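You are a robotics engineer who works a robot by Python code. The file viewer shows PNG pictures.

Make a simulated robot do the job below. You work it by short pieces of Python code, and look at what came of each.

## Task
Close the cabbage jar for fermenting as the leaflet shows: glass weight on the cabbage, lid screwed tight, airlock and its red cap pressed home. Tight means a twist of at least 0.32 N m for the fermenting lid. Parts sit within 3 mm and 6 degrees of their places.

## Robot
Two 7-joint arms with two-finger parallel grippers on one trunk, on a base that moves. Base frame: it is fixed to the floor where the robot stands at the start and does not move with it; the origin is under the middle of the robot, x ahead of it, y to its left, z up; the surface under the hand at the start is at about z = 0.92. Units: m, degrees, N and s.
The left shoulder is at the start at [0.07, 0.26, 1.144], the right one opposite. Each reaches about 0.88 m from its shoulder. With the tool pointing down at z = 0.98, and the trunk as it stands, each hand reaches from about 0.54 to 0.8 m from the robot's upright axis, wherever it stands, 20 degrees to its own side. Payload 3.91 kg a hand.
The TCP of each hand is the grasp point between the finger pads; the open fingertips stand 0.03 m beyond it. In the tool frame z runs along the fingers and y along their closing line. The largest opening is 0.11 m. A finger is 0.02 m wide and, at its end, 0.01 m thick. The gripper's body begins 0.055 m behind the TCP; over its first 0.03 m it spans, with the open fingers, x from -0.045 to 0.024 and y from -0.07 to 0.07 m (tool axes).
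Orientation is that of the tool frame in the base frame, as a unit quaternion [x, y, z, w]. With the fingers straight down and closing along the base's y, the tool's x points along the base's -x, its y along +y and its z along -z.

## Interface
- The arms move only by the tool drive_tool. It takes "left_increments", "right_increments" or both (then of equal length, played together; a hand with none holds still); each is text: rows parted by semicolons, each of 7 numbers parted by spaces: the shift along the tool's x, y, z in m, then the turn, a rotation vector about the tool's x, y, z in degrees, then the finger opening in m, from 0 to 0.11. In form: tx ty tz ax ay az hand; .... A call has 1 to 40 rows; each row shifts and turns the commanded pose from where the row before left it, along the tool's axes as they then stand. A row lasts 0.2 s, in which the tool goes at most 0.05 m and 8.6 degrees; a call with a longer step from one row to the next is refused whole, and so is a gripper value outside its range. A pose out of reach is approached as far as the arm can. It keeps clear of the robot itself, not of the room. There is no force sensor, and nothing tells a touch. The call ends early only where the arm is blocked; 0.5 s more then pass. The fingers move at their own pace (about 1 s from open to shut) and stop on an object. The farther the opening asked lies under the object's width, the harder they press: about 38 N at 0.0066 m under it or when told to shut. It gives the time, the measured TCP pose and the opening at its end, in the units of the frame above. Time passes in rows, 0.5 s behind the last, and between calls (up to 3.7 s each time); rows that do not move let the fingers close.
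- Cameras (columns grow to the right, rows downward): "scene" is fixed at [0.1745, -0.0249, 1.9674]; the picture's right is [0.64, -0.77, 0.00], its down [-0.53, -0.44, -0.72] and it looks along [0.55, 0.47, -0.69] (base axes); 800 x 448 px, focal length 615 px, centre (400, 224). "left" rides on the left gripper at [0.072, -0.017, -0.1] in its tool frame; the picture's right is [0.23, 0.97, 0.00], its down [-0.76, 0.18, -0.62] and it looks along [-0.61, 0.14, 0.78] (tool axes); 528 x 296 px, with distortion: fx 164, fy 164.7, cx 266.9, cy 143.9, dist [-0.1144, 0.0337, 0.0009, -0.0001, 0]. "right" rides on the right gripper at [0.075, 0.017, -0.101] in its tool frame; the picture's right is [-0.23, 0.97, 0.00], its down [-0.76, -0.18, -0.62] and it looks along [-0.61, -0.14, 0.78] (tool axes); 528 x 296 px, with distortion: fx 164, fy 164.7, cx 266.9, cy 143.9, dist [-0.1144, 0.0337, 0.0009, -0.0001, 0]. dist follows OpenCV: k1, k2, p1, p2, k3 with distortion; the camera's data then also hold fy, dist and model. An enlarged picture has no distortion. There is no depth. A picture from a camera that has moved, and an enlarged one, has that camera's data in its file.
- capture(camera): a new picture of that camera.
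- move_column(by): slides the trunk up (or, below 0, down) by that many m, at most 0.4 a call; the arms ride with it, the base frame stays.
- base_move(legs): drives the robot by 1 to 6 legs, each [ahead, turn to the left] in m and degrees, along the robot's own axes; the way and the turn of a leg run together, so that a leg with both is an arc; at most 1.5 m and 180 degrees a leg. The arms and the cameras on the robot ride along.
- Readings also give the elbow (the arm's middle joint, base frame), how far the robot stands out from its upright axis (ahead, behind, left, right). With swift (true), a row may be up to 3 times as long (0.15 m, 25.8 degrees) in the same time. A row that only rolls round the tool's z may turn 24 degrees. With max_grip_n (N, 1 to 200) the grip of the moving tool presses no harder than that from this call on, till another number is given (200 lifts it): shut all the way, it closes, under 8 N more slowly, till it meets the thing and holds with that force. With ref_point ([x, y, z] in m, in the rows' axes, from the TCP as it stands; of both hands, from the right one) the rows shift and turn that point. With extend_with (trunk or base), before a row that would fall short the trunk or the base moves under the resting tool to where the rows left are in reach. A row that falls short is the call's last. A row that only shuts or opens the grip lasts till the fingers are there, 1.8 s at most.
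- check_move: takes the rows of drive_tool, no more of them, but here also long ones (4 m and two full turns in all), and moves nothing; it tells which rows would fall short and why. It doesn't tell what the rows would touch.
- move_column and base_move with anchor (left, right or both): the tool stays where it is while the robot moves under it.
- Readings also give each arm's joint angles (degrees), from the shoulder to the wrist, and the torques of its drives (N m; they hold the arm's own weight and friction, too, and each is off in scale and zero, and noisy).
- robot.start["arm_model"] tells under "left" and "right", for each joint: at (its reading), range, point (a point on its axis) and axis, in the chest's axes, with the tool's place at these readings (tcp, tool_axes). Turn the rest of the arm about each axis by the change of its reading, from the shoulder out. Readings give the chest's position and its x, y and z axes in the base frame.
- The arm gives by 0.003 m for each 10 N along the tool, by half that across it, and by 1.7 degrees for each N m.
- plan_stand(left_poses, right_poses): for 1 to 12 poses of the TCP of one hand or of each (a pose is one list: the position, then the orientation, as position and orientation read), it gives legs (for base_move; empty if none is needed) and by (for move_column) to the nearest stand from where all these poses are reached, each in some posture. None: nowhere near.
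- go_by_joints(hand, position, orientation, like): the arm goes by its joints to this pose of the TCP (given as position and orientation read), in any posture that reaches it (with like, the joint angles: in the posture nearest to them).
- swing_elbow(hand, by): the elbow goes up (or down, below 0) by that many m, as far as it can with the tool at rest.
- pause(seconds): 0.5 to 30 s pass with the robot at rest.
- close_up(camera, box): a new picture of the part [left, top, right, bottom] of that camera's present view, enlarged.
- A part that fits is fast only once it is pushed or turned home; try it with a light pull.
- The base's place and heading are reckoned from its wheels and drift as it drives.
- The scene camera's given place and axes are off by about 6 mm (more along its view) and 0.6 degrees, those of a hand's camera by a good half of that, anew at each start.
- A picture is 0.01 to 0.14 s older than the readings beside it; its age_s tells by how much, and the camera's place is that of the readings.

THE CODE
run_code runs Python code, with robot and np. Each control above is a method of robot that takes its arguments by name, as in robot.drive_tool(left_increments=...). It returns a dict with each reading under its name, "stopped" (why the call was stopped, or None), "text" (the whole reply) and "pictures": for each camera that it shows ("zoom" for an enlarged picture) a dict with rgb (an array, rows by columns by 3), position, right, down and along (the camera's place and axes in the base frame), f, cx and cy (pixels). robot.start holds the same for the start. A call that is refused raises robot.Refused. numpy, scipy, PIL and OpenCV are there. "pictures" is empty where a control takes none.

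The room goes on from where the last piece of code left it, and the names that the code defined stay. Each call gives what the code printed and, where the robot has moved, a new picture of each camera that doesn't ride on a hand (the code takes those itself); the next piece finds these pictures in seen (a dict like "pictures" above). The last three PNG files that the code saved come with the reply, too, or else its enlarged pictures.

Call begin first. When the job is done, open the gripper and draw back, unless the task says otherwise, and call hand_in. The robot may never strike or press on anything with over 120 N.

Request:
begin()

```text
The code runs in /workdir/runs/start0.
clock: 0.0
left_position: [0.3765, 0.3707, 1.246]
left_orientation: [0.0, 1.0, -0.001, 0.0]
left_gripper_width: 0.11
left_joint angles: [-7.2, 146.7, 34.4, 107.5, -83.7, 58.4, 133.5]
left_joint torques: [8.72, 6.9, 6.37, -5.75, 0.01, 0.09, 0.02]
left_elbow: [0.1364, 0.4529, 1.4642]
right_position: [0.4568, -0.0057, 1.2695]
right_orientation: [0.0, 1.0, -0.001, 0.0]
right_gripper_width: 0.1099
right_joint angles: [152.5, -11.4, -123.6, 67.1, -83.6, 73.2, 152.1]
right_joint torques: [13.14, 8.8, 1.61, -8.29, 0.01, 0.25, -0.11]
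right_elbow: [0.2536, -0.1589, 1.4597]
trunk travel left (down, up): [-0.654, 0.286]
robot x, y, heading: [0.0002, 0.0004, -0.0]
stands out: [0.509, 0.284, 0.535, 0.327]
chest position: [-0.0008, -0.0003, 1.1434]
chest axes: [[1.0, 0.0, -0.0001], [0.0, 1.0, -0.0002], [0.0001, 0.0002, 1.0]]
at 0 s; pictures: scene
```

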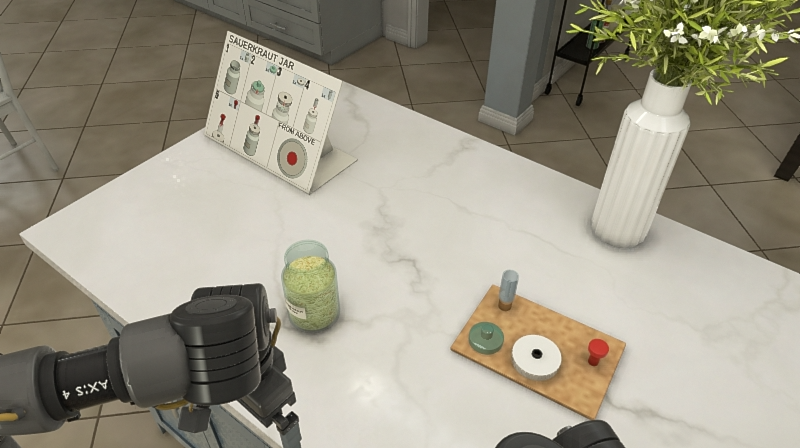

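```python
from PIL import Image
import json
print({k:v for k,v in robot.start.items() if k not in ('pictures',)})
def save(p,name):
    Image.fromarray(np.asarray(p['rgb']).astype(np.uint8)).save(name)
r=robot.close_up(camera='scene',box=[190,20,370,200]); save(r['pictures']['zoom'],'a.png'); print({k:(v.shape if k=='rgb' else v) for k,v in r['pictures']['zoom'].items()})
r=robot.close_up(camera='scene',box=[440,255,640,425]); save(r['pictures']['zoom'],'b.png')
r=robot.close_up(camera='scene',box=[250,225,380,345]); save(r['pictures']['zoom'],'c.png')
```

```text
{'stopped': None, 'text': 'clock: 0.0\nleft_position: [0.3765, 0.3707, 1.246]\nleft_orientation: [0.0, 1.0, -0.001, 0.0]\nleft_gripper_width: 0.11\nleft_joint angles: [-7.2, 146.7, 34.4, 107.5, -83.7, 58.4, 133.5]\nleft_joint torques: [8.72, 6.9, 6.37, -5.75, 0.01, 0.09, 0.02]\nleft_elbow: [0.1364, 0.4529, 1.4642]\nright_position: [0.4568, -0.0057, 1.2695]\nright_orientation: [0.0, 1.0, -0.001, 0.0]\nright_gripper_width: 0.1099\nright_joint angles: [152.5, -11.4, -123.6, 67.1, -83.6, 73.2, 152.1]\nright_joint torques: [13.14, 8.8, 1.61, -8.29, 0.01, 0.25, -0.11]\nright_elbow: [0.2536, -0.1589, 1.4597]\ntrunk travel left (down, up): [-0.654, 0.286]\nrobot x, y, heading: [0.0002, 0.0004, -0.0]\nstands out: [0.509, 0.284, 0.535, 0.327]\nchest position: [-0.0008, -0.0003, 1.1434]\nchest axes: [[1.0, 0.0, -0.0001], [0.0, 1.0, -0.0002], [0.0001, 0.0002, 1.0]]', 'clock': 0.0, 'left_position': [0.3765, 0.3707, 1.246], 'left_orientation': [0.0, 1.0, -0.001, 0.0], 'left_gripper_width': 0.11, 'left_joint angles': [-7.2, 146.7, 34.4, 107.5, -83.7, 58.4, 133.5], 'left_joint torques': [8.72, 6.9, 6.37, -5.75, 0.01, 0.09, 0.02], 'left_elbow': [0.1364, 0.4529, 1.4642], 'right_position': [0.4568, -0.0057, 1.2695], 'right_orientation':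 [0.0, 1.0, -0.001, 0.0], 'right_gripper_width': 0.1099, 'right_joint angles': [152.5, -11.4, -123.6, 67.1, -83.6, 73.2, 152.1], 'right_joint torques': [13.14, 8.8, 1.61, -8.29, 0.01, 0.25, -0.11], 'right_elbow': [0.2536, -0.1589, 1.4597], 'trunk travel left (down, up)': [-0.654, 0.286], 'robot x, y, heading': [0.0002, 0.0004, -0.0], 'stands out': [0.509, 0.284, 0.535, 0.327], 'chest position': [-0.0008, -0.0003, 1.1434], 'chest axes': [[1.0, 0.0, -0.0001], [0.0, 1.0, -0.0002], [0.0001, 0.0002, 1.0]], 'arm_model': {'left': {'at': [-7.23, 146.68, 34.43, 107.55, -83.65, 58.4, 133.52], 'range': [[-66.0, 170.0], [-23.0, 147.0], [-147.0, 147.0], [2.0, 144.0], [-84.0, 84.0], [-115.0, 115.0], [-172.0, 172.0]], 'point': [[0.0699, 0.1876, 0.0001], [0.0699, 0.2599, 0.0001], [0.0818, 0.3223, 0.0942], [0.1362, 0.4531, 0.3202], [0.3297, 0.322, 0.3338], [0.3753, 0.3698, 0.2932], [0.3754, 0.3697, 0.2382]], 'axis': [[0.0, -1.0, -0.0002], [0.9921, 0.0, -0.1258], [-0.1051, -0.5492, -0.829], [0.5039, 0.6893, -0.5205], [-0.3587, -0.3812, -0.8521], [-0.7252, 0.6885, -0.0027], [-0.0024, 0.0013, 1.0]], 'slides': [False, False, False, False, False, False, False], 'tcp': [0.3757, 0.3695, 0.1032], 'tool_axes': [[-1.0, -0.0002, -0.0024], [-0.0002, 1.0, -0.0013], [0.0024, -0.0013, -1.0]]}, 'right': {'at': [152.53, -11.39, -123.6, 67.14, -83.65, 73.2, 152.13], 'range': [[-66.0, 170.0], [-23.0, 147.0], [-147.0, 147.0], [2.0, 144.0], [-84.0, 84.0], [-115.0, 115.0], [-172.0, 172.0]], 'point': [[0.0699, -0.188, 0.0], [0.0699, -0.2604, 0.0], [0.1212, -0.238, 0.0988], [0.2538, -0.1603, 0.3168], [0.3912, 0.0279, 0.3391], [0.4568, -0.0068, 0.3167], [0.4569, -0.0068, 0.2617]], 'axis': [[0.0, -1.0, -0.0002], [0.8873, 0.0001, -0.4611], [0.452, 0.1974, 0.8699], [-0.7895, 0.5425, 0.2871], [0.2552, -0.1353, 0.9574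], [0.4674, 0.884, 0.0003], [0.0003, 0.0002, -1.0]], 'slides': [False, False, False, False, False, False, False], 'tcp': [0.4569, -0.0068, 0.1267], 'tool_axes': [[-1.0, -0.0001, -0.0003], [-0.0001, 1.0, 0.0002], [0.0003, 0.0002, -1.0]]}}}
{'position': array([ 0.1745, -0.0249,  1.9674]), 'right': array([ 0.6429, -0.766 ,  0.    ]), 'down': array([-0.5289, -0.4439, -0.7233]), 'along': array([ 0.5541,  0.465 , -0.6905]), 'f': 1531.7, 'cx': 698.7, 'cy': 507.7, 'age_s': 0.029, 'rgb': (448, 800, 3)}
at 0 s; pictures: a.png, b.png, c.png
```

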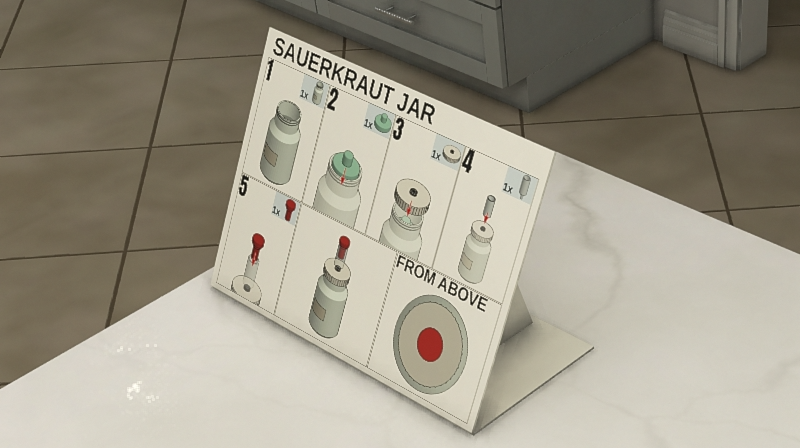

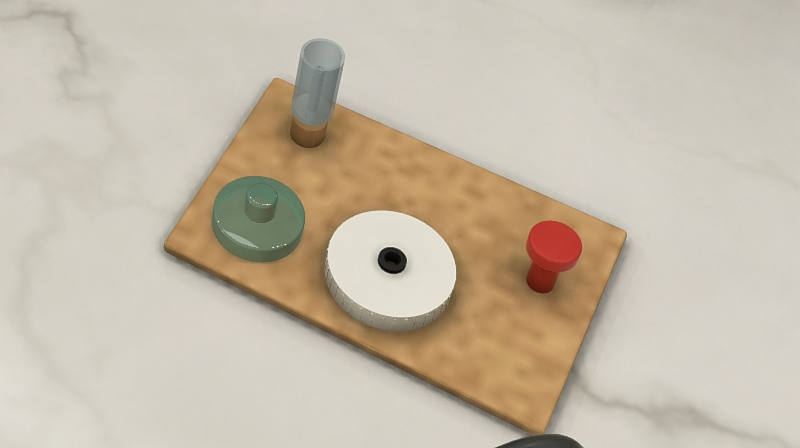

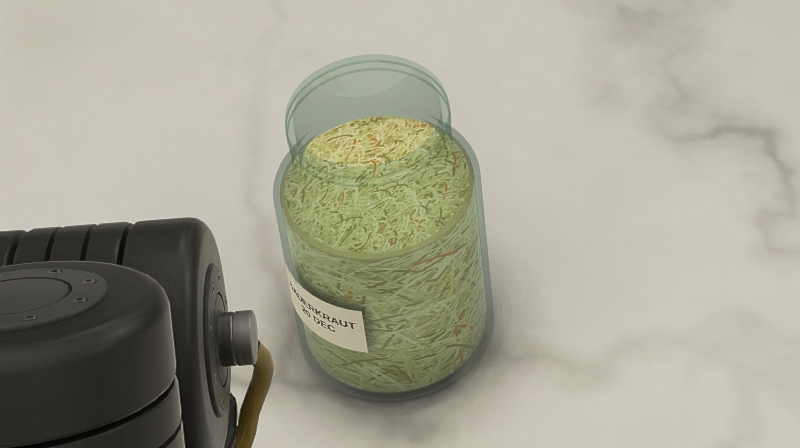

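```python
r=robot.close_up(camera='scene',box=[205,30,345,115]); save(r['pictures']['zoom'],'a.png')
r=robot.close_up(camera='scene',box=[200,90,340,190]); save(r['pictures']['zoom'],'b.png')
L=robot.capture(camera='left'); R=robot.capture(camera='right')
print({k:(v.shape if k=='rgb' else v) for k,v in L['pictures']['left'].items()})
print({k:(v.shape if k=='rgb' else v) for k,v in R['pictures']['right'].items()})
Image.fromarray(np.vstack([L['pictures']['left']['rgb'],R['pictures']['right']['rgb']]).astype(np.uint8)).resize((1056,1184)).save('c.png')
```

```text
{'position': array([0.304 , 0.3522, 1.3453]), 'right': array([-0.2263,  0.974 , -0.001 ]), 'down': array([0.7605, 0.1773, 0.6246]), 'along': array([ 0.6086,  0.1407, -0.781 ]), 'f': 164.0, 'cx': 266.9, 'cy': 143.9, 'fy': 164.7, 'dist': array([-1.144e-01,  3.370e-02,  9.000e-04, -1.000e-04,  0.000e+00]), 'model': 'radial', 'age_s': 0.02, 'rgb': (296, 528, 3)}
{'position': array([0.3824, 0.0122, 1.3709]), 'right': array([ 2.266e-01,  9.740e-01, -6.000e-04]), 'down': array([ 0.7622, -0.177 ,  0.6226]), 'along': array([ 0.6063, -0.1416, -0.7825]), 'f': 164.0, 'cx': 266.9, 'cy': 143.9, 'fy': 164.7, 'dist': array([-1.144e-01,  3.370e-02,  9.000e-04, -1.000e-04,  0.000e+00]), 'model': 'radial', 'age_s': 0.041, 'rgb': (296, 528, 3)}
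at 0 s; pictures: a.png, b.png, c.png
```

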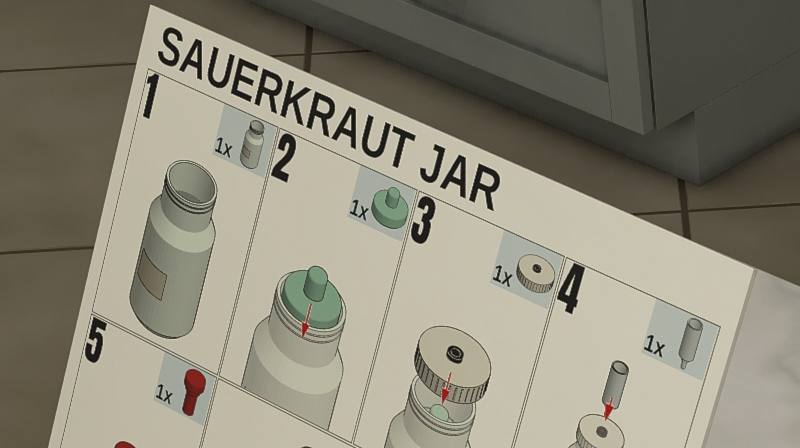

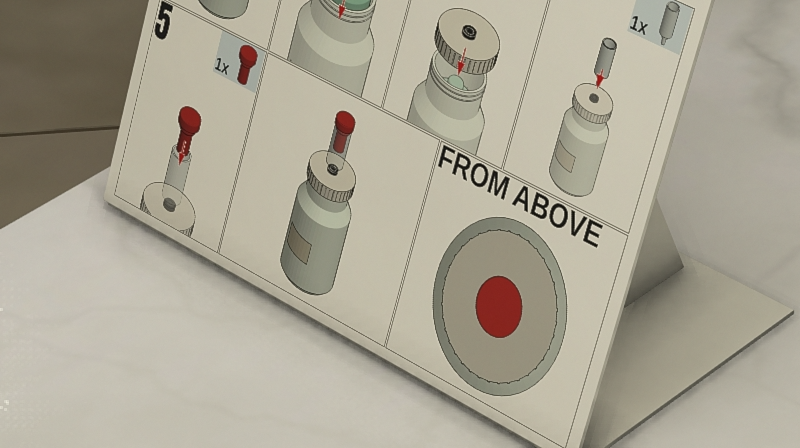

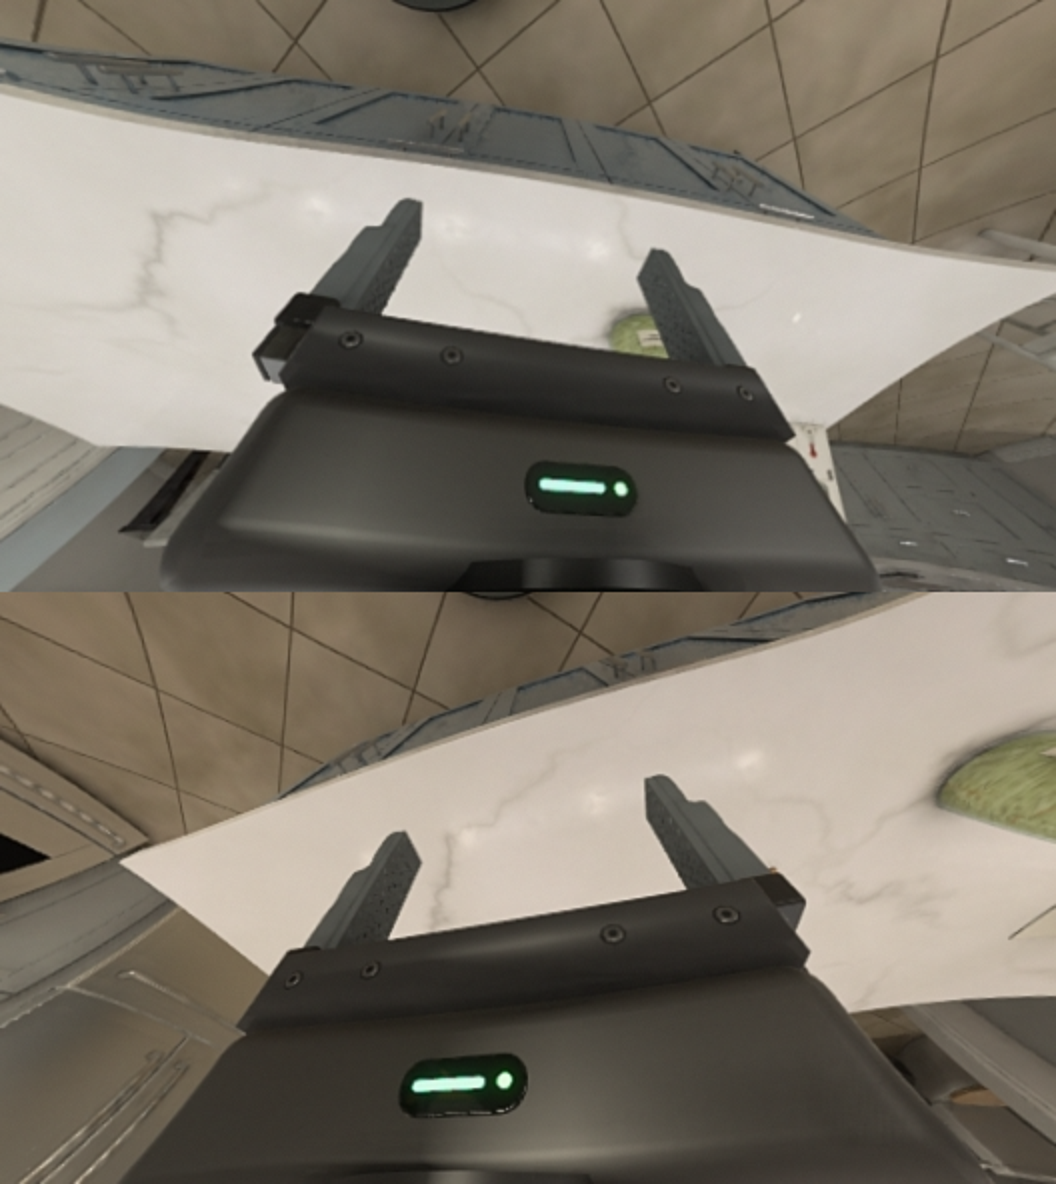

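```python
import cv2
from scipy.spatial.transform import Rotation as Rot
from scipy.optimize import least_squares
np.set_printoptions(precision=4,suppress=True)
def cam_axes(p):
    return np.array([p['right'],p['down'],p['along']],float)
def ray(p,u,v):
    fx=p['f']; fy=p.get('fy',fx)
    if p.get('dist') is not None and np.any(p.get('dist')):
        K=np.array([[fx,0,p['cx']],[0,fy,p['cy']],[0,0,1.]])
        x,y=cv2.undistortPointsIter(np.array([[[u,v]]],float),K,np.array(p['dist'],float),None,None,(3,100,1e-9))[0,0]
    else:
        x=(u-p['cx'])/fx; y=(v-p['cy'])/fy
    d=np.array([x,y,1.])@cam_axes(p)
    return np.array(p['position'],float),d/np.linalg.norm(d)
def onz(p,u,v,z):
    o,d=ray(p,u,v); return o+d*(z-o[2])/d[2]
def proj(p,P):
    P=np.atleast_2d(np.array(P,float)); c=(P-np.array(p['position']))@cam_axes(p).T
    fx=p['f']; fy=p.get('fy',fx)
    x=c[:,0]/c[:,2]; y=c[:,1]/c[:,2]
    if p.get('dist') is not None:
        k1,k2,p1,p2,k3=p['dist']; r2=x*x+y*y; f=1+k1*r2+k2*r2*r2+k3*r2**3
        x,y=x*f+2*p1*x*y+p2*(r2+2*x*x), y*f+p1*(r2+2*y*y)+2*p2*x*y
    return np.c_[x*fx+p['cx'],y*fy+p['cy']]
def tri(obs):
    A=np.zeros((3,3));b=np.zeros(3)
    for p,u,v in obs:
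        o,d=ray(p,u,v);M=np.eye(3)-np.outer(d,d);A+=M;b+=M@o
    X=np.linalg.solve(A,b)
    return X,[np.linalg.norm(np.cross(X-ray(p,u,v)[0],ray(p,u,v)[1])) for p,u,v in obs]
S0=robot.start['pictures']['scene']
for n,(u,v,z) in dict(jarbase=(315,313,.92),weight=(486,338,.945),lid=(537,355,.955),airlock=(505,306,.935),cap=(594,361,.935),b1=(451,348,.935),b2=(595,416,.935),b3=(626,343,.935),b4=(494,285,.935),edge1=(20,234,.92),edge2=(265,447,.92),vase=(620,230,.92),leaf=(308,192,.92),leaf2=(204,133,.92)).items():
    print(n,onz(S0,u,v,z))
Z={}
for n,box in dict(air=[470,262,550,318],wt=[450,312,530,362],lid=[497,328,577,386],cap=[560,330,640,372]).items():
    Z[n]=robot.close_up(camera='scene',box=box)['pictures']['zoom']
Image.fromarray(np.vstack([np.hstack([Z['air']['rgb'],Z['wt']['rgb']]),np.hstack([Z['lid']['rgb'],Z['cap']['rgb']])]).astype(np.uint8)).save('a.png')
for n in Z: print(n,Z[n]['f'],Z[n]['cx'],Z[n]['cy'])
```

```text
jarbase [0.6867 0.6425 0.92  ]
weight [0.8515 0.317  0.945 ]
lid [0.8754 0.2148 0.955 ]
airlock [0.9529 0.3361 0.935 ]
cap [0.9493 0.1263 0.935 ]
b1 [0.7928 0.3604 0.935 ]
b2 [0.8425 0.0695 0.935 ]
b3 [1.0298 0.0968 0.935 ]
b4 [0.987  0.3869 0.935 ]
edge1 [0.396  1.3633 0.92  ]
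edge2 [0.4179 0.4943 0.92  ]
vase [1.3439 0.2556 0.92  ]
leaf [0.9534 0.9418 0.92  ]
leaf2 [0.9419 1.3654 0.92  ]
air 4923.5 -480.0 -304.0
wt 5514.3 -406.4 -788.5
lid 4753.7 -658.2 -803.3
cap 6154.3 -1600.0 -1046.0
at 0 s; pictures: a.png
```

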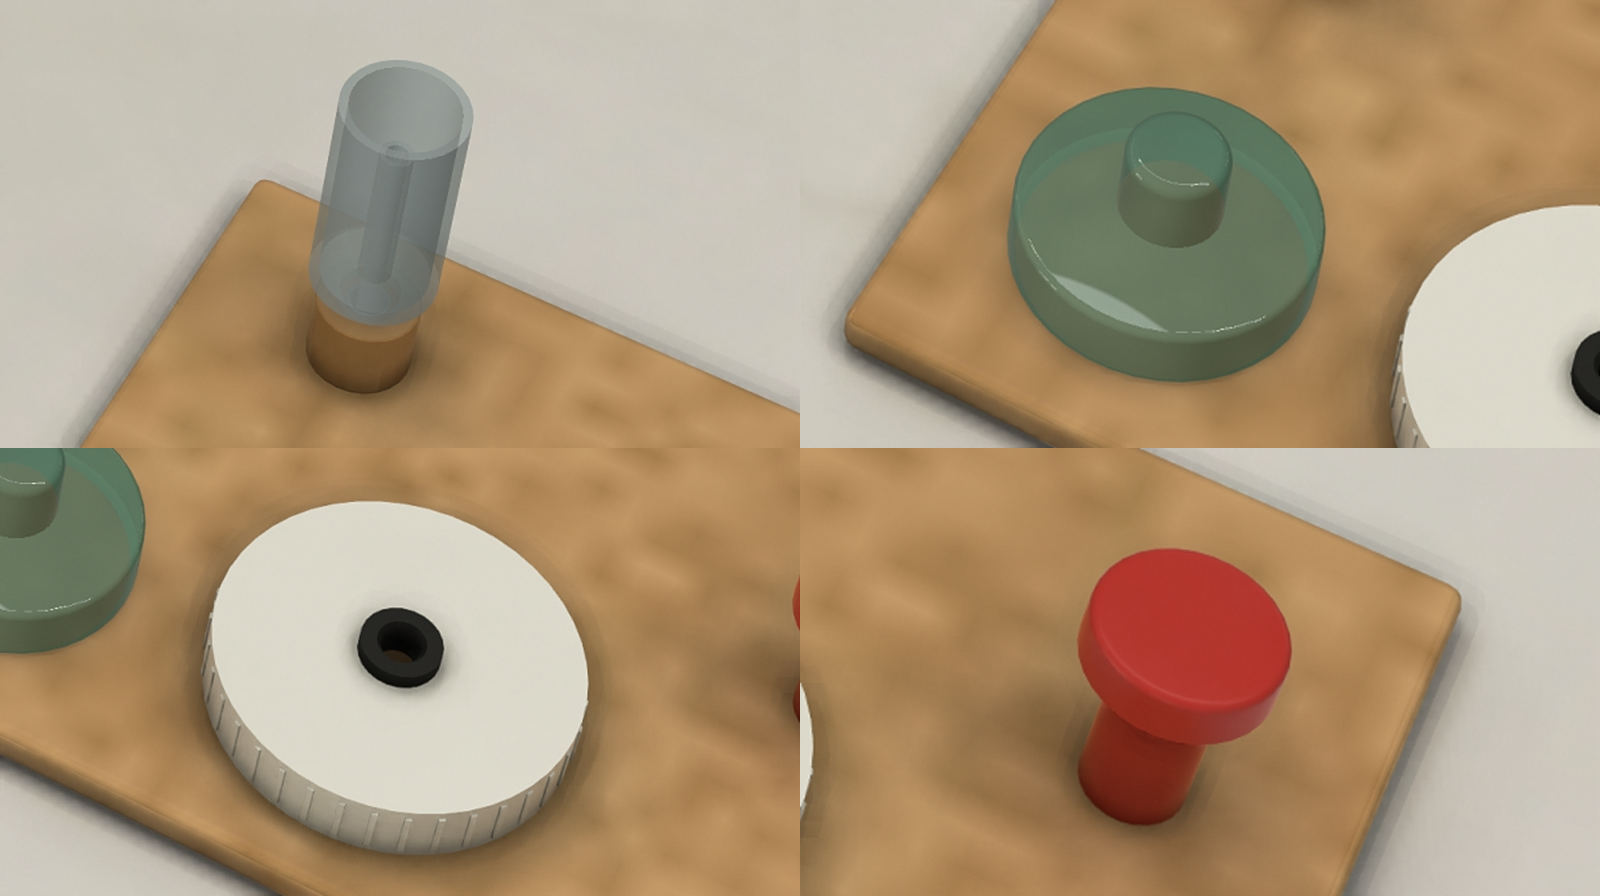

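```python
Z['j1']=robot.close_up(camera='scene',box=[265,232,360,290])['pictures']['zoom']
Z['j2']=robot.close_up(camera='scene',box=[265,282,360,340])['pictures']['zoom']
for n in ['j1','j2']: print(n,Z[n]['f'],Z[n]['cx'],Z[n]['cy'])
Image.fromarray(np.vstack([Z['j1']['rgb'],Z['j2']['rgb']]).astype(np.uint8)).save('a.png')
```

```text
j1 4753.7 1075.9 -61.8
j2 4753.7 1075.9 -448.0
at 0 s; pictures: a.png
```

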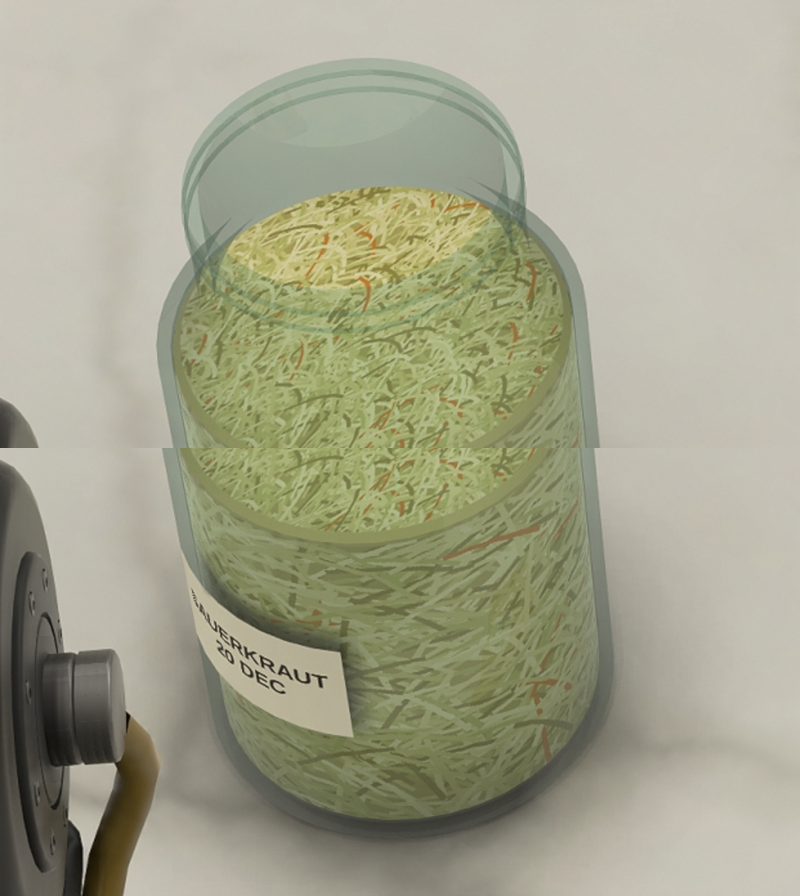

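```python
def circ(c,r,z,n=360):
    a=np.linspace(0,2*np.pi,n,endpoint=False); return np.c_[c[0]+r*np.cos(a),c[1]+r*np.sin(a),np.full(n,z)]
def res_circ(p,uv,c,r,z):
    return [np.linalg.norm(onz(p,u,v,z)[:2]-np.array(c[:2]))-r for u,v in uv]
def res_cyl(p,uv,c,r):
    out=[]
    for u,v in uv:
        o,d=ray(p,u,v); n=np.array([-d[1],d[0]]);n/=np.linalg.norm(n)
        out.append(abs((np.array(c[:2])-o[:2])@n)-r)
    return out
def f(x):
    c=x[:2]
    return np.r_[res_cyl(Z['j1'],[(157,345),(171,440),(583,290),(599,440)],c,x[2]),res_cyl(Z['j2'],[(163,2),(179,102),(611,202)],c,x[2]),
      res_circ(Z['j2'],[(400,390),(300,364),(520,362)],c,x[2]-0.001,.921),
      res_circ(Z['j1'],[(370,58),(250,89),(470,80),(200,135),(515,135)],c,x[3],x[4]),res_cyl(Z['j1'],[(181,200),(525,185)],c,x[3]+.001),
      res_circ(Z['j2'],[(360,95),(250,67),(480,63)],c,x[2]-.004,x[5])]
s=least_squares(f,[.687,.64,.055,.042,1.1,1.04]);print(s.x,s.fun)
def ov(p,curves,scale=1):
    im=np.ascontiguousarray(np.asarray(p['rgb']).astype(np.uint8).copy())
    if scale!=1: im=cv2.resize(im,None,fx=scale,fy=scale,interpolation=cv2.INTER_CUBIC)
    for C in curves:
        q=proj(p,C)
        for u,v in q:
            if abs(u)<1e4 and abs(v)<1e4: cv2.circle(im,(int(round((u+.5)*scale-.5)),int(round((v+.5)*scale-.5))),1,(255,0,0),-1)
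    return im
x=s.x
cs=[circ(x,x[2],.921,60),circ(x,x[3],x[4],60),circ(x,x[2],x[5],60)]
Image.fromarray(np.vstack([ov(Z['j1'],cs),ov(Z['j2'],cs)])).save('a.png')
```

```text
[0.6881 0.6444 0.0552 0.042  1.0989 1.0411] [-0.0003  0.001  -0.0003 -0.0003  0.0004  0.0014 -0.0013 -0.0001 -0.0012
  0.001  -0.0006 -0.0002  0.001  -0.0001  0.0006 -0.0009  0.0001  0.0004
 -0.0011  0.0005]
at 0 s; pictures: a.png
```

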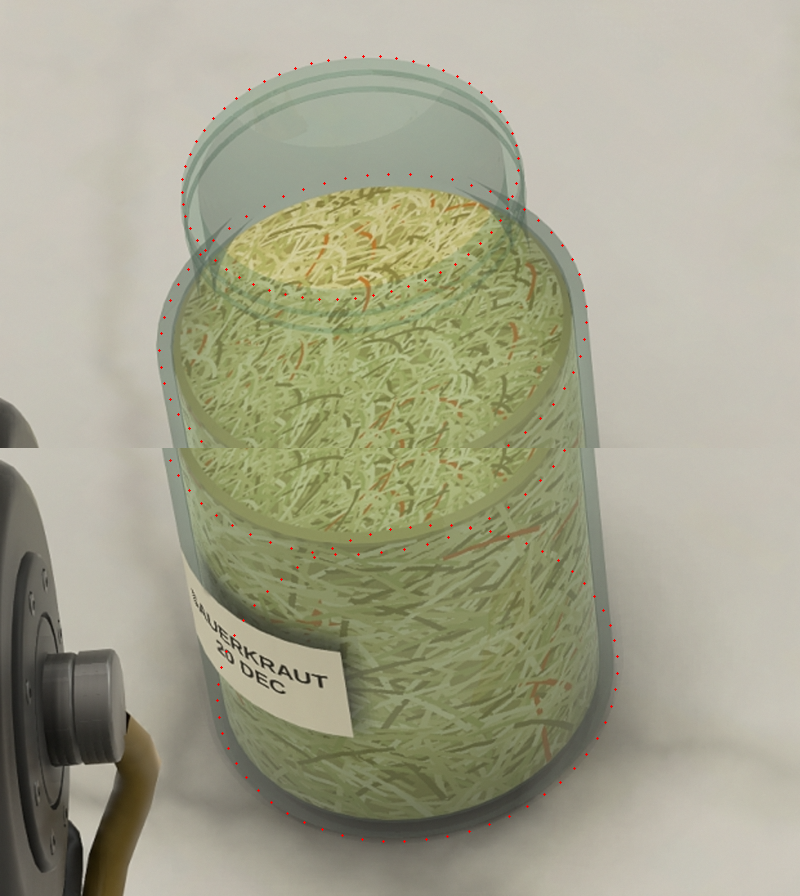

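```python
AM=robot.start['arm_model']
def fk(hand,q,full=False):
    m=AM[hand];R=np.eye(3);t=np.zeros(3);pts=[];axs=[]
    for i in range(7):
        a=np.array(m['axis'][i]);a=a/np.linalg.norm(a);p=np.array(m['point'][i])
        pts.append(R@p+t);axs.append(R@a)
        Ri=Rot.from_rotvec(a*np.radians(q[i]-m['at'][i])).as_matrix()
        t=R@(p-Ri@p)+t;R=R@Ri
    P=R@np.array(m['tcp'])+t;RR=R@np.array(m['tool_axes']).T
    return (P,RR,np.array(pts),np.array(axs)) if full else (P,RR)
def ik(hand,P,R,q0=None,n=6,margin=3,rng=np.random.default_rng(0)):
    rg=np.array(AM[hand]['range']);lo=rg[:,0]+margin;hi=rg[:,1]-margin;sols=[]
    for k in range(n):
        q=np.clip(np.array(q0,float),lo,hi) if (q0 is not None and k==0) else rng.uniform(lo,hi)
        for it in range(80):
            p,r,pts,axs=fk(hand,q,True)
            e=np.r_[P-p,0.3*Rot.from_matrix(R@r.T).as_rotvec()]
            if np.linalg.norm(e)<3e-4: sols.append(q.copy());break
            J=np.vstack([np.cross(axs,p-pts).T,0.3*axs.T])
            for _ in range(2):
                dq=J.T@np.linalg.solve(J@J.T+1e-4*np.eye(6),e)
                blk=((q<=lo)&(dq<0))|((q>=hi)&(dq>0))
                if not blk.any():break
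                J=J.copy();J[:,blk]=0
            dq=np.degrees(dq);mx=np.abs(dq).max()
            q=np.clip(q+dq*min(1,25/mx),lo,hi)
    return sols
def Rz(a): return Rot.from_euler('z',a,degrees=True).as_matrix()
RD=np.diag([-1.,1,-1])
def Rtool(yaw,tilt=0,flip=False):
    # tilt 0: fingers down; tilt 90: fingers horizontal along heading yaw. flip False: camera behind/below; True: camera ahead/on top
    R=Rz(yaw)@Rot.from_euler('y',-tilt,degrees=True).as_matrix()@RD
    return R@Rz(180) if flip else R
print(Rtool(0,90),Rtool(0,90,True))
for h in ['left','right']:
    for q in ([0,0,0,2,0,0,0],[90,0,0,2,0,0,0],[0,0,0,90,0,0,0]):
        p,r,pts,ax=fk(h,q,True);print(h,q,p,pts[3],pts[5],r[:,0],r[:,2])
def Q(R): return list(Rot.from_matrix(R).as_quat())
def pose(P,R): return [float(v) for v in list(P)+Q(R)]
rp=[pose([.85,.317,.99],RD),pose([.875,.215,.97],RD),pose([.688,.644,1.09],RD),pose([.688,.644,1.27],RD)]
print(robot.plan_stand(right_poses=rp,left_poses=[pose([.65,.66,1.0],Rtool(-20,90,True))])['text'])
print(robot.plan_stand(right_poses=rp+[pose([.953,.336,1.0],RD),pose([.949,.126,1.0],RD)])['text'])
```

```text
[[-0.  0.  1.]
 [ 0.  1.  0.]
 [-1.  0. -0.]] [[ 0.  0.  1.]
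 [ 0. -1.  0.]
 [ 1.  0. -0.]]
left [0, 0, 0, 2, 0, 0, 0] [ 0.0874  0.26   -0.8787] [ 0.1009  0.26   -0.3784] [ 0.0807  0.26   -0.6888] [-0.9994  0.     -0.0349] [ 0.0349  0.     -0.9994]
left [90, 0, 0, 2, 0, 0, 0] [0.9487 0.2598 0.0176] [0.4484 0.2599 0.0311] [0.7589 0.2598 0.0109] [ 0.0349  0.0002 -0.9994] [ 0.9994 -0.0002  0.0349]
left [0, 0, 0, 90, 0, 0, 0] [ 0.6005  0.2599 -0.4093] [ 0.1009  0.26   -0.3784] [ 0.4105  0.2599 -0.4094] [-0.      0.0001 -1.    ] [ 1.     -0.0001 -0.    ]
right [0, 0, 0, 2, 0, 0, 0] [ 0.0876 -0.2603 -0.8788] [ 0.1011 -0.2604 -0.3785] [ 0.0811 -0.2603 -0.6889] [-0.9994 -0.0001 -0.0352] [ 0.0352  0.0002 -0.9994]
right [90, 0, 0, 2, 0, 0, 0] [ 0.9487 -0.2605  0.0177] [ 0.4484 -0.2604  0.0312] [ 0.7588 -0.2604  0.0111] [ 0.0352  0.     -0.9994] [0.9994 0.     0.0352]
right [0, 0, 0, 90, 0, 0, 0] [ 0.6007 -0.2604 -0.4094] [ 0.1011 -0.2604 -0.3785] [ 0.4107 -0.2603 -0.4094] [ 0.0003  0.0002 -1.    ] [1.     0.     0.0003]
legs: [[0.0, 74.1], [0.546, 0.0], [0.0, -44.1]]
by: 0.0
legs: [[0.0, 68.2], [0.4039, 0.0], [0.0, -8.2]]
by: 0.0
at 0 s; pictures: scene
```

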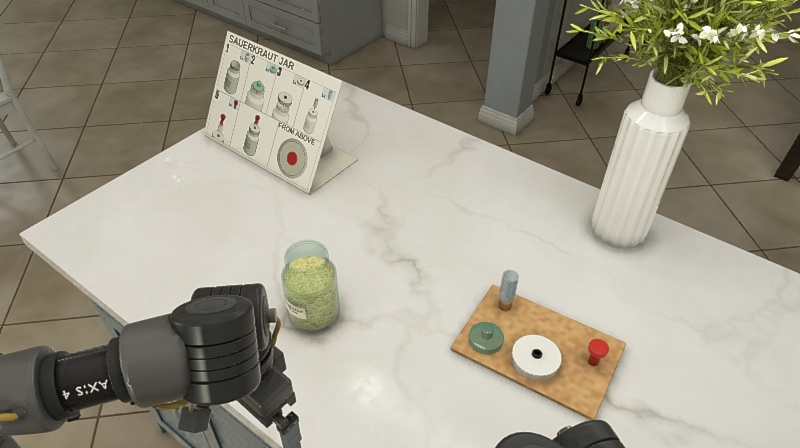

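```python
import time
def tochest(P,R,st):
    x,y,h,dz=st;Rc=Rz(h);return Rc.T@(np.array(P)-np.array([x,y,1.1434+dz])),Rc.T@R
def reach(hand,P,R,st,n=5):
    p,r=tochest(P,R,st)
    w=p-0.19*r[:,2];sh=np.array([0.07,0.26 if hand=='left' else -0.26,0])
    d=np.linalg.norm(w-sh)
    if d>0.688: return d,0
    return d,len(ik(hand,p,r,n=n))
J=np.array([.688,.644])
t=time.time()
for st in [(0.1,0.4,30,0),(0.1,0.45,30,0),(0.1,0.5,30,0),(0.1,0.4,45,0),(0.1,0.45,45,0),(0.1,0.5,45,0),(0.1,.5,20,0),(0.1,.45,20,0)]:
    out=[]
    sh=np.array(st[:2])+Rz(st[2])[:2,:2]@[0.07,-0.26]
    for P,tilt in [([.85,.317,.99],0),([.875,.215,.97],0),([.953,.336,1.0],0),([.953,.336,1.0],40),([.949,.126,.98],40),([.688,.644,1.12],0),([.688,.644,1.25],40),([.688,.644,1.25],0)]:
        yaw=np.degrees(np.arctan2(P[1]-sh[1],P[0]-sh[0]))
        d,k=reach('right',P,Rtool(yaw,tilt),st,4);out.append('%.2f/%d'%(d,k))
    sh=np.array(st[:2])+Rz(st[2])[:2,:2]@[0.07,0.26]
    for yaw in (0,-25):
      for fl in (True,False):
        R=Rtool(yaw,90,fl)
        d,k=reach('left',np.r_[J,1.04]-0.04*R[:,2],R,st,4);out.append('L%.2f/%d'%(d,k))
    print(st,out)
print(time.time()-t)
```

```text
(0.1, 0.4, 30, 0) ['0.57/1', '0.58/0', '0.68/0', '0.55/2', '0.54/2', '0.61/0', '0.53/1', '0.66/0', 'L0.44/0', 'L0.44/0', 'L0.47/1', 'L0.47/2']
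(0.1, 0.45, 30, 0) ['0.56/2', '0.59/1', '0.67/1', '0.54/3', '0.55/3', '0.58/1', '0.50/0', '0.63/0', 'L0.44/2', 'L0.44/3', 'L0.46/2', 'L0.46/1']
(0.1, 0.5, 30, 0) ['0.56/0', '0.59/1', '0.66/2', '0.54/4', '0.56/3', '0.55/0', '0.47/2', '0.60/0', 'L0.45/2', 'L0.45/3', 'L0.46/1', 'L0.46/0']
(0.1, 0.4, 45, 0) ['0.52/1', '0.54/0', '0.63/2', '0.50/4', '0.51/3', '0.54/0', '0.47/0', '0.60/0', 'L0.50/2', 'L0.50/1', 'L0.54/1', 'L0.54/2']
(0.1, 0.45, 45, 0) ['0.52/1', '0.55/2', '0.62/0', '0.50/2', '0.52/4', '0.51/0', '0.44/1', '0.57/0', 'L0.50/0', 'L0.50/1', 'L0.53/2', 'L0.53/1']
(0.1, 0.5, 45, 0) ['0.52/2', '0.56/2', '0.62/3', '0.50/3', '0.54/1', '0.48/0', '0.41/1', '0.54/0', 'L0.51/0', 'L0.51/2', 'L0.52/4', 'L0.52/1']
(0.1, 0.5, 20, 0) ['0.60/0', '0.62/1', '0.70/0', '0.58/2', '0.59/2', '0.59/0', '0.51/2', '0.64/0', 'L0.41/2', 'L0.41/2', 'L0.42/2', 'L0.42/1']
(0.1, 0.45, 20, 0) ['0.60/1', '0.62/0', '0.71/0', '0.58/3', '0.58/3', '0.62/0', '0.54/0', '0.67/0', 'L0.40/0', 'L0.40/3', 'L0.42/2', 'L0.42/2']
16.24959921836853
at 0 s; pictures: none, as the robot has not moved
```

```python
ST={}
def upd(r):
    for k,v in r.items():
        if k not in('pictures','text'): ST[k]=v
    return r
upd(robot.start)
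def cur(hand):
    return np.array(ST[hand+'_position'],float),Rot.from_quat(ST[hand+'_orientation']).as_matrix()
W={'left':0.11,'right':0.11}
def mkrows(p0,R0,wps,w,step,astep,ease=True):
    rows=[];p,R=p0.copy(),R0.copy()
    for P1,R1 in wps:
        P1=np.array(P1,float);pa,Ra=p.copy(),R.copy()
        rv=Rot.from_matrix(Ra.T@R1).as_rotvec()
        n=max(1,int(np.ceil(max(np.linalg.norm(P1-pa)/step,np.degrees(np.linalg.norm(rv))/astep)-1e-9)))
        if ease and n>=3: s=np.cumsum([.5]+[1]*(n-1)+[.5])/n
        else: s=np.arange(1,n+1)/n
        for a in s:
            pn=pa+(P1-pa)*a;Rn=Ra@Rot.from_rotvec(rv*a).as_matrix()
            rows.append(list(R.T@(pn-p))+list(np.degrees(Rot.from_matrix(R.T@Rn).as_rotvec()))+[w]);p,R=pn,Rn
    return rows
def txt(rows): return '; '.join(' '.join('%.6f'%v for v in r) for r in rows)
def show(hand):
    p,R=cur(hand);print(hand,'p',p,'z',R[:,2],'y',R[:,1],'w',ST[hand+'_gripper_width'],'\n   q',ST[hand+'_joint angles'],'tq',ST[hand+'_joint torques'],'elbow',ST[hand+'_elbow'])
def drive(hand,rows,**kw):
    for i in range(0,len(rows),40):
        r=upd(robot.drive_tool(**{hand+'_increments':txt(rows[i:i+40])},**kw))
        if r['stopped']: print('STOPPED',r['stopped']);break
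    return r
def path(hand,wps,w=None,step=0.03,astep=7,quiet=False,**kw):
    if w is not None: W[hand]=w
    p,R=cur(hand);r=drive(hand,mkrows(p,R,wps,W[hand],step,astep),**kw)
    p,R=cur(hand)
    if not quiet:
        show(hand);print('   err mm',1000*(p-wps[-1][0]),'deg %.2f'%np.degrees(Rot.from_matrix(R.T@wps[-1][1]).magnitude()))
    return r
def go(hand,P,R=None,**kw):
    if R is None:R=cur(hand)[1]
    return path(hand,[(np.array(P,float),R)],**kw)
def chk(hand,wps,step=0.2,astep=40):
    p,R=cur(hand);r=robot.check_move(**{hand+'_increments':txt(mkrows(p,R,wps,W[hand],step,astep,False))});print(r['text']);return r
def cap(c):
    r=robot.capture(camera=c);p=r['pictures'][c];p['ST']=dict(ST);p['cam']=c;return p
def zoom(c,box):
    p=robot.close_up(camera=c,box=[int(round(b)) for b in box])['pictures']['zoom'];p['ST']=dict(ST);p['cam']=c;return p
def sv(p,name,scale=1): Image.fromarray(ov(p,[],scale)).save(name)
p,R=cur('right')
r=go('right',[0.40,-0.03,1.27],Rtool(0,-35));print(r['text'])
A=cap('right');sv(A,'a.png',2)
```

```text
right p [ 0.4275 -0.0196  1.2699] z [-0.31   -0.0003 -0.9507] y [-0.002   1.      0.0003] w 0.1099 
   q [156.9, -15.6, -143.0, 71.2, -61.4, 100.5, 157.7] tq [13.13, 9.33, 0.48, -9.06, -0.16, 0.41, -0.19] elbow [0.2348, -0.1399, 1.4633]
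   err mm [27.5 10.4 -0.1] deg 16.94
clock: 1.2
left_position: [0.3769, 0.3705, 1.2458]
left_orientation: [0.0, 1.0, -0.001, 0.0]
left_gripper_width: 0.11
left_joint angles: [-7.3, 146.7, 34.4, 107.5, -83.7, 58.4, 133.5]
left_joint torques: [8.89, 7.28, 6.29, -6.05, 0.01, 0.11, 0.07]
left_elbow: [0.1342, 0.4519, 1.464]
right_position: [0.4275, -0.0196, 1.2699]
right_orientation: [-0.001, 0.988, 0.0, -0.157]
right_gripper_width: 0.1099
right_joint angles: [156.9, -15.6, -143.0, 71.2, -61.4, 100.5, 157.7]
right_joint torques: [13.13, 9.33, 0.48, -9.06, -0.16, 0.41, -0.19]
right_elbow: [0.2348, -0.1399, 1.4633]
right hand out of reach, approached as far as the arm can: row 4 (row 4: the arm would meet the robot's body; short by 0.004 m and 2.0 degrees)
right joints allow a turn about the tool's z of: [0.0, -360.0]
trunk travel left (down, up): [-0.654, 0.286]
robot x, y, heading: [0.0002, 0.0004, -0.0]
stands out: [0.545, 0.284, 0.535, 0.33]
chest position: [-0.0006, -0.0007, 1.1432]
chest axes: [[1.0, 0.0, -0.0003], [0.0, 1.0, 0.0002], [0.0003, -0.0002, 1.0]]
at 1 s; pictures: scene, a.png
```

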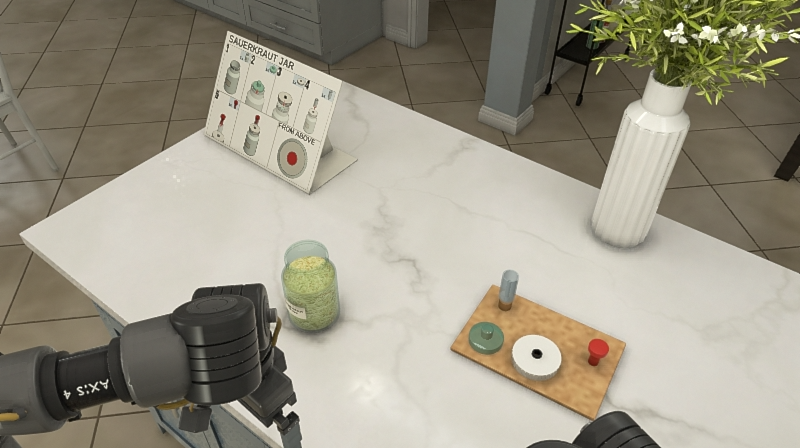

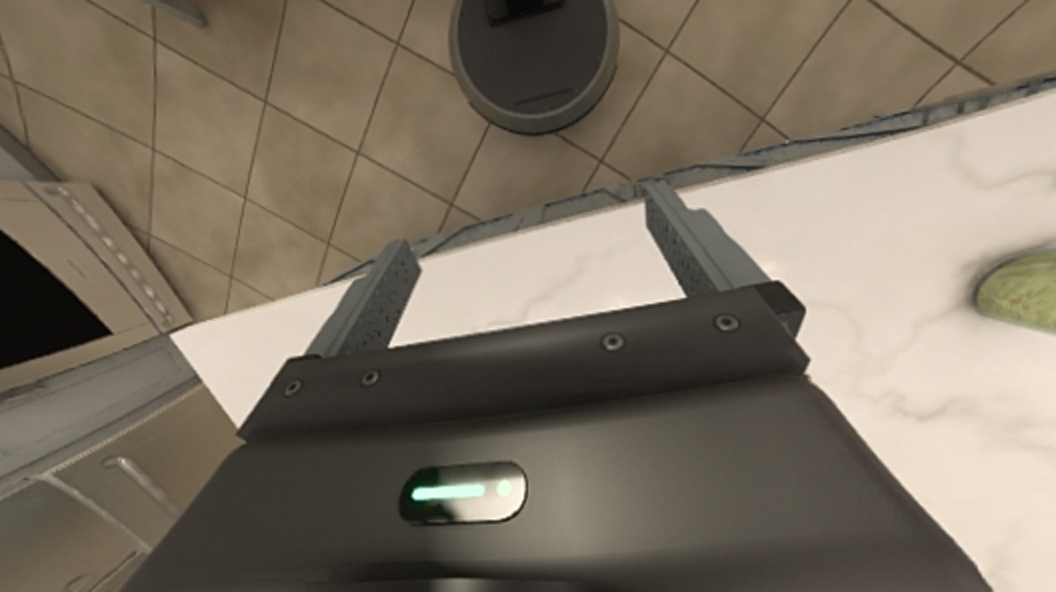

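```python
for u,v in [(300,293),(500,235),(760,168),(1000,103)]: print(onz(A,u/2,v/2,.92))
for u,v in [(540,135),(450,40),(620,40)]: print('base',onz(A,u/2,v/2,.08))
for u,v in [(500,217),(600,188),(850,128)]: print('cab foot',onz(A,u/2,v/2,.1))
go('right',[0.457,-0.03,1.27],RD)
B=cap('left');sv(B,'a.png',2)
```

```text
[ 0.4906 -0.4736  0.92  ]
[ 0.469  -0.1037  0.92  ]
[0.4477 0.2694 0.92  ]
[0.4318 0.543  0.92  ]
base [ 0.276  -0.0447  0.08  ]
base [-0.1144 -0.2881  0.08  ]
base [0.0277 0.2926 0.08  ]
cab foot [ 0.5384 -0.2625  0.1   ]
cab foot [0.5101 0.1383 0.1   ]
cab foot [0.4695 1.0709 0.1   ]
right p [ 0.4578 -0.0308  1.2696] z [-0.006  0.004 -1.   ] y [0.    1.    0.004] w 0.1099 
   q [154.6, -6.7, -125.3, 74.5, -74.1, 72.9, 159.7] tq [13.05, 6.98, 2.14, -7.99, -0.1, 0.13, -0.15] elbow [0.2461, -0.1937, 1.4723]
   err mm [ 0.8 -0.8 -0.4] deg 0.41
at 2 s; pictures: scene, a.png
```

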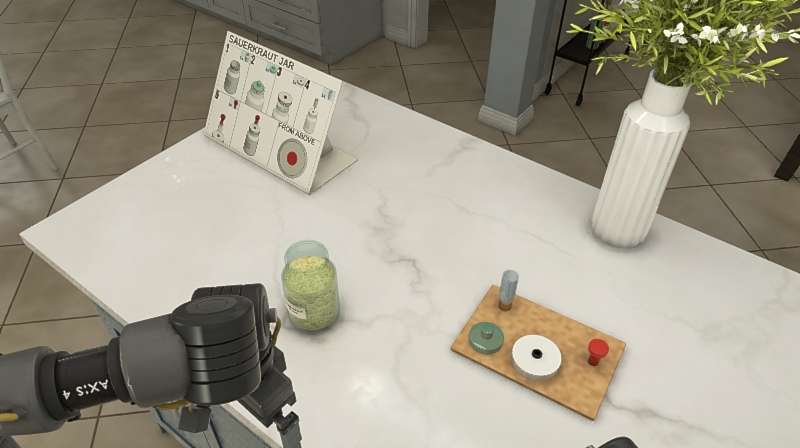

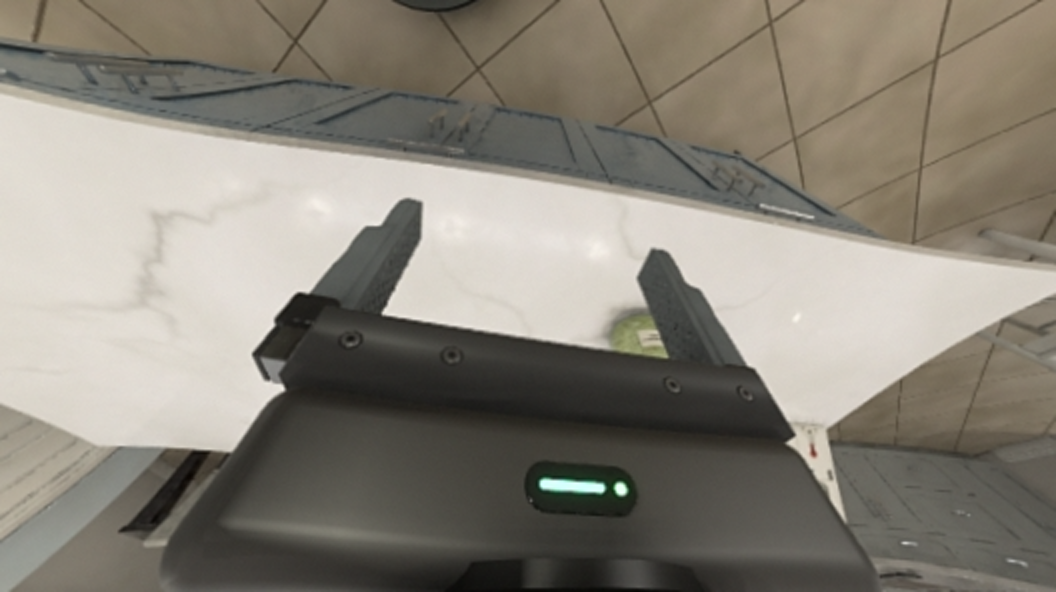

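```python
r=upd(robot.move_column(by=0.10));print(r['stopped'])
r=upd(robot.base_move(legs=[[0,35]]));print(r['text'])
B=cap('left');sv(B,'a.png',2)
for u,v in [(528,0),(400,0),(264,0),(520,100)]: print(onz(B,u,v,0))
```

```text
None
clock: 6.3
left_position: [0.0944, 0.5195, 1.3449]
left_orientation: [-0.303, 0.953, -0.001, 0.001]
left_gripper_width: 0.11
left_joint angles: [-7.0, 147.0, 34.0, 107.2, -83.7, 58.7, 133.0]
left_joint torques: [8.57, 7.16, 6.37, -6.14, -0.07, 0.12, -0.04]
left_elbow: [-0.1479, 0.4489, 1.5605]
right_position: [0.392, 0.2384, 1.3699]
right_orientation: [-0.303, 0.953, 0.0, -0.004]
right_gripper_width: 0.1099
right_joint angles: [155.0, -7.1, -126.2, 74.2, -73.4, 73.7, 159.7]
right_joint torques: [12.56, 7.79, 2.11, -8.19, 0.0, 0.24, -0.09]
right_elbow: [0.3084, -0.017, 1.5712]
trunk travel left (down, up): [-0.751, 0.189]
robot x, y, heading: [-0.0012, -0.0038, 35.2]
stands out: [0.509, 0.284, 0.533, 0.324]
chest position: [0.0018, -0.0013, 1.2404]
chest axes: [[0.8175, 0.5759, -0.0005], [-0.5759, 0.8175, 0.0005], [0.0007, -0.0001, 1.0]]
[-1.2956  1.568   0.    ]
[-0.7461  0.9836  0.    ]
[-0.0208  0.3588  0.    ]
[-1.3897  2.5554  0.    ]
at 6 s; pictures: scene, a.png
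```

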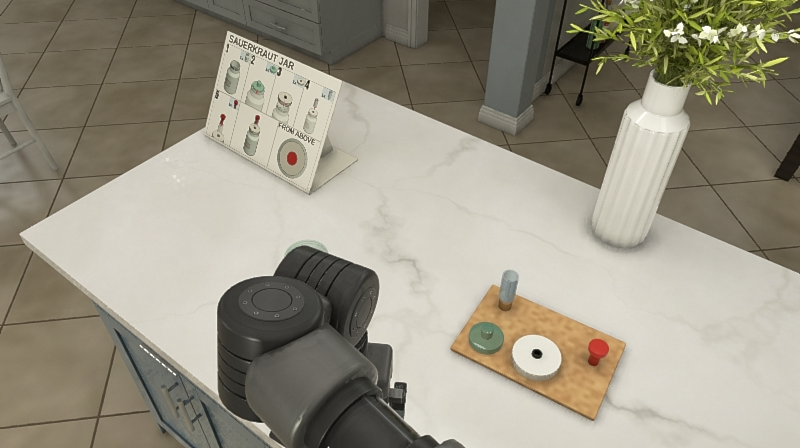

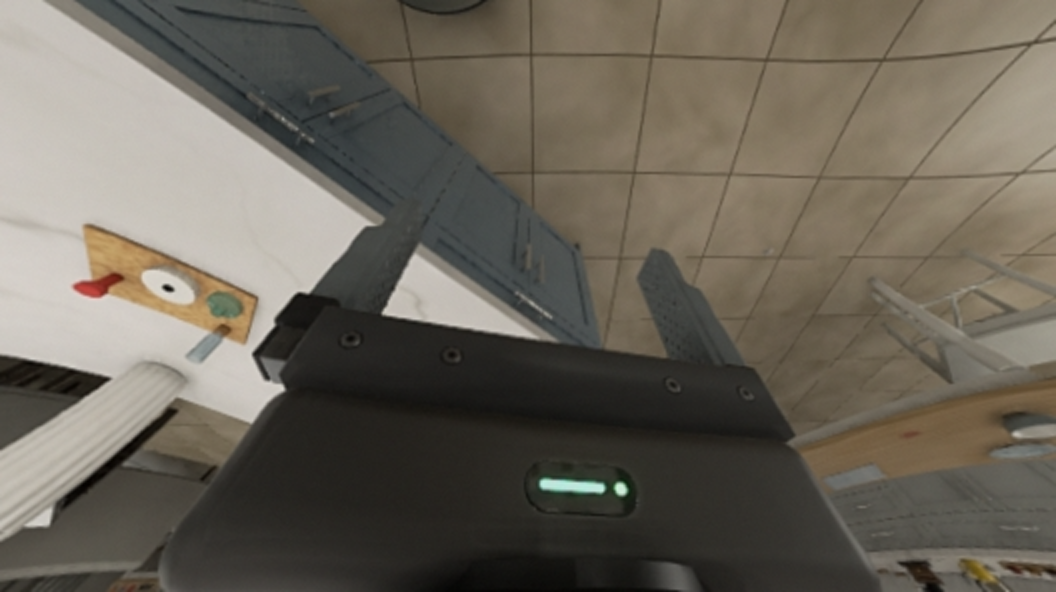

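```python
r=upd(robot.base_move(legs=[[0,42.5],[0.472,0]]));print(r['stopped'],ST['robot x, y, heading'])
r=upd(robot.base_move(legs=[[0,35-ST['robot x, y, heading'][2]]]));print(r['text'])
A=cap('right');B=cap('left')
Image.fromarray(np.vstack([ov(B,[],2),ov(A,[],2)])).save('a.png')
```

```text
None [0.0988, 0.4652, 77.6]
clock: 14.4
left_position: [0.1914, 0.9841, 1.3468]
left_orientation: [-0.301, 0.954, 0.0, 0.002]
left_gripper_width: 0.11
left_joint angles: [-7.0, 147.0, 34.0, 107.2, -83.7, 58.7, 133.0]
left_joint torques: [8.85, 6.76, 6.56, -5.79, 0.13, 0.07, 0.06]
left_elbow: [-0.0526, 0.915, 1.5608]
right_position: [0.4888, 0.7014, 1.3689]
right_orientation: [-0.301, 0.954, 0.0, -0.004]
right_gripper_width: 0.1099
right_joint angles: [154.9, -6.9, -125.9, 74.3, -73.6, 73.5, 159.7]
right_joint torques: [13.29, 6.72, 1.4, -8.38, -0.08, 0.23, -0.18]
right_elbow: [0.4057, 0.448, 1.5697]
trunk travel left (down, up): [-0.751, 0.189]
robot x, y, heading: [0.097, 0.4672, 34.9]
stands out: [0.508, 0.284, 0.534, 0.323]
chest position: [0.096, 0.4649, 1.241]
chest axes: [[0.8196, 0.573, 0.0002], [-0.573, 0.8196, -0.0008], [-0.0006, 0.0005, 1.0]]
at 14 s; pictures: scene, a.png
```

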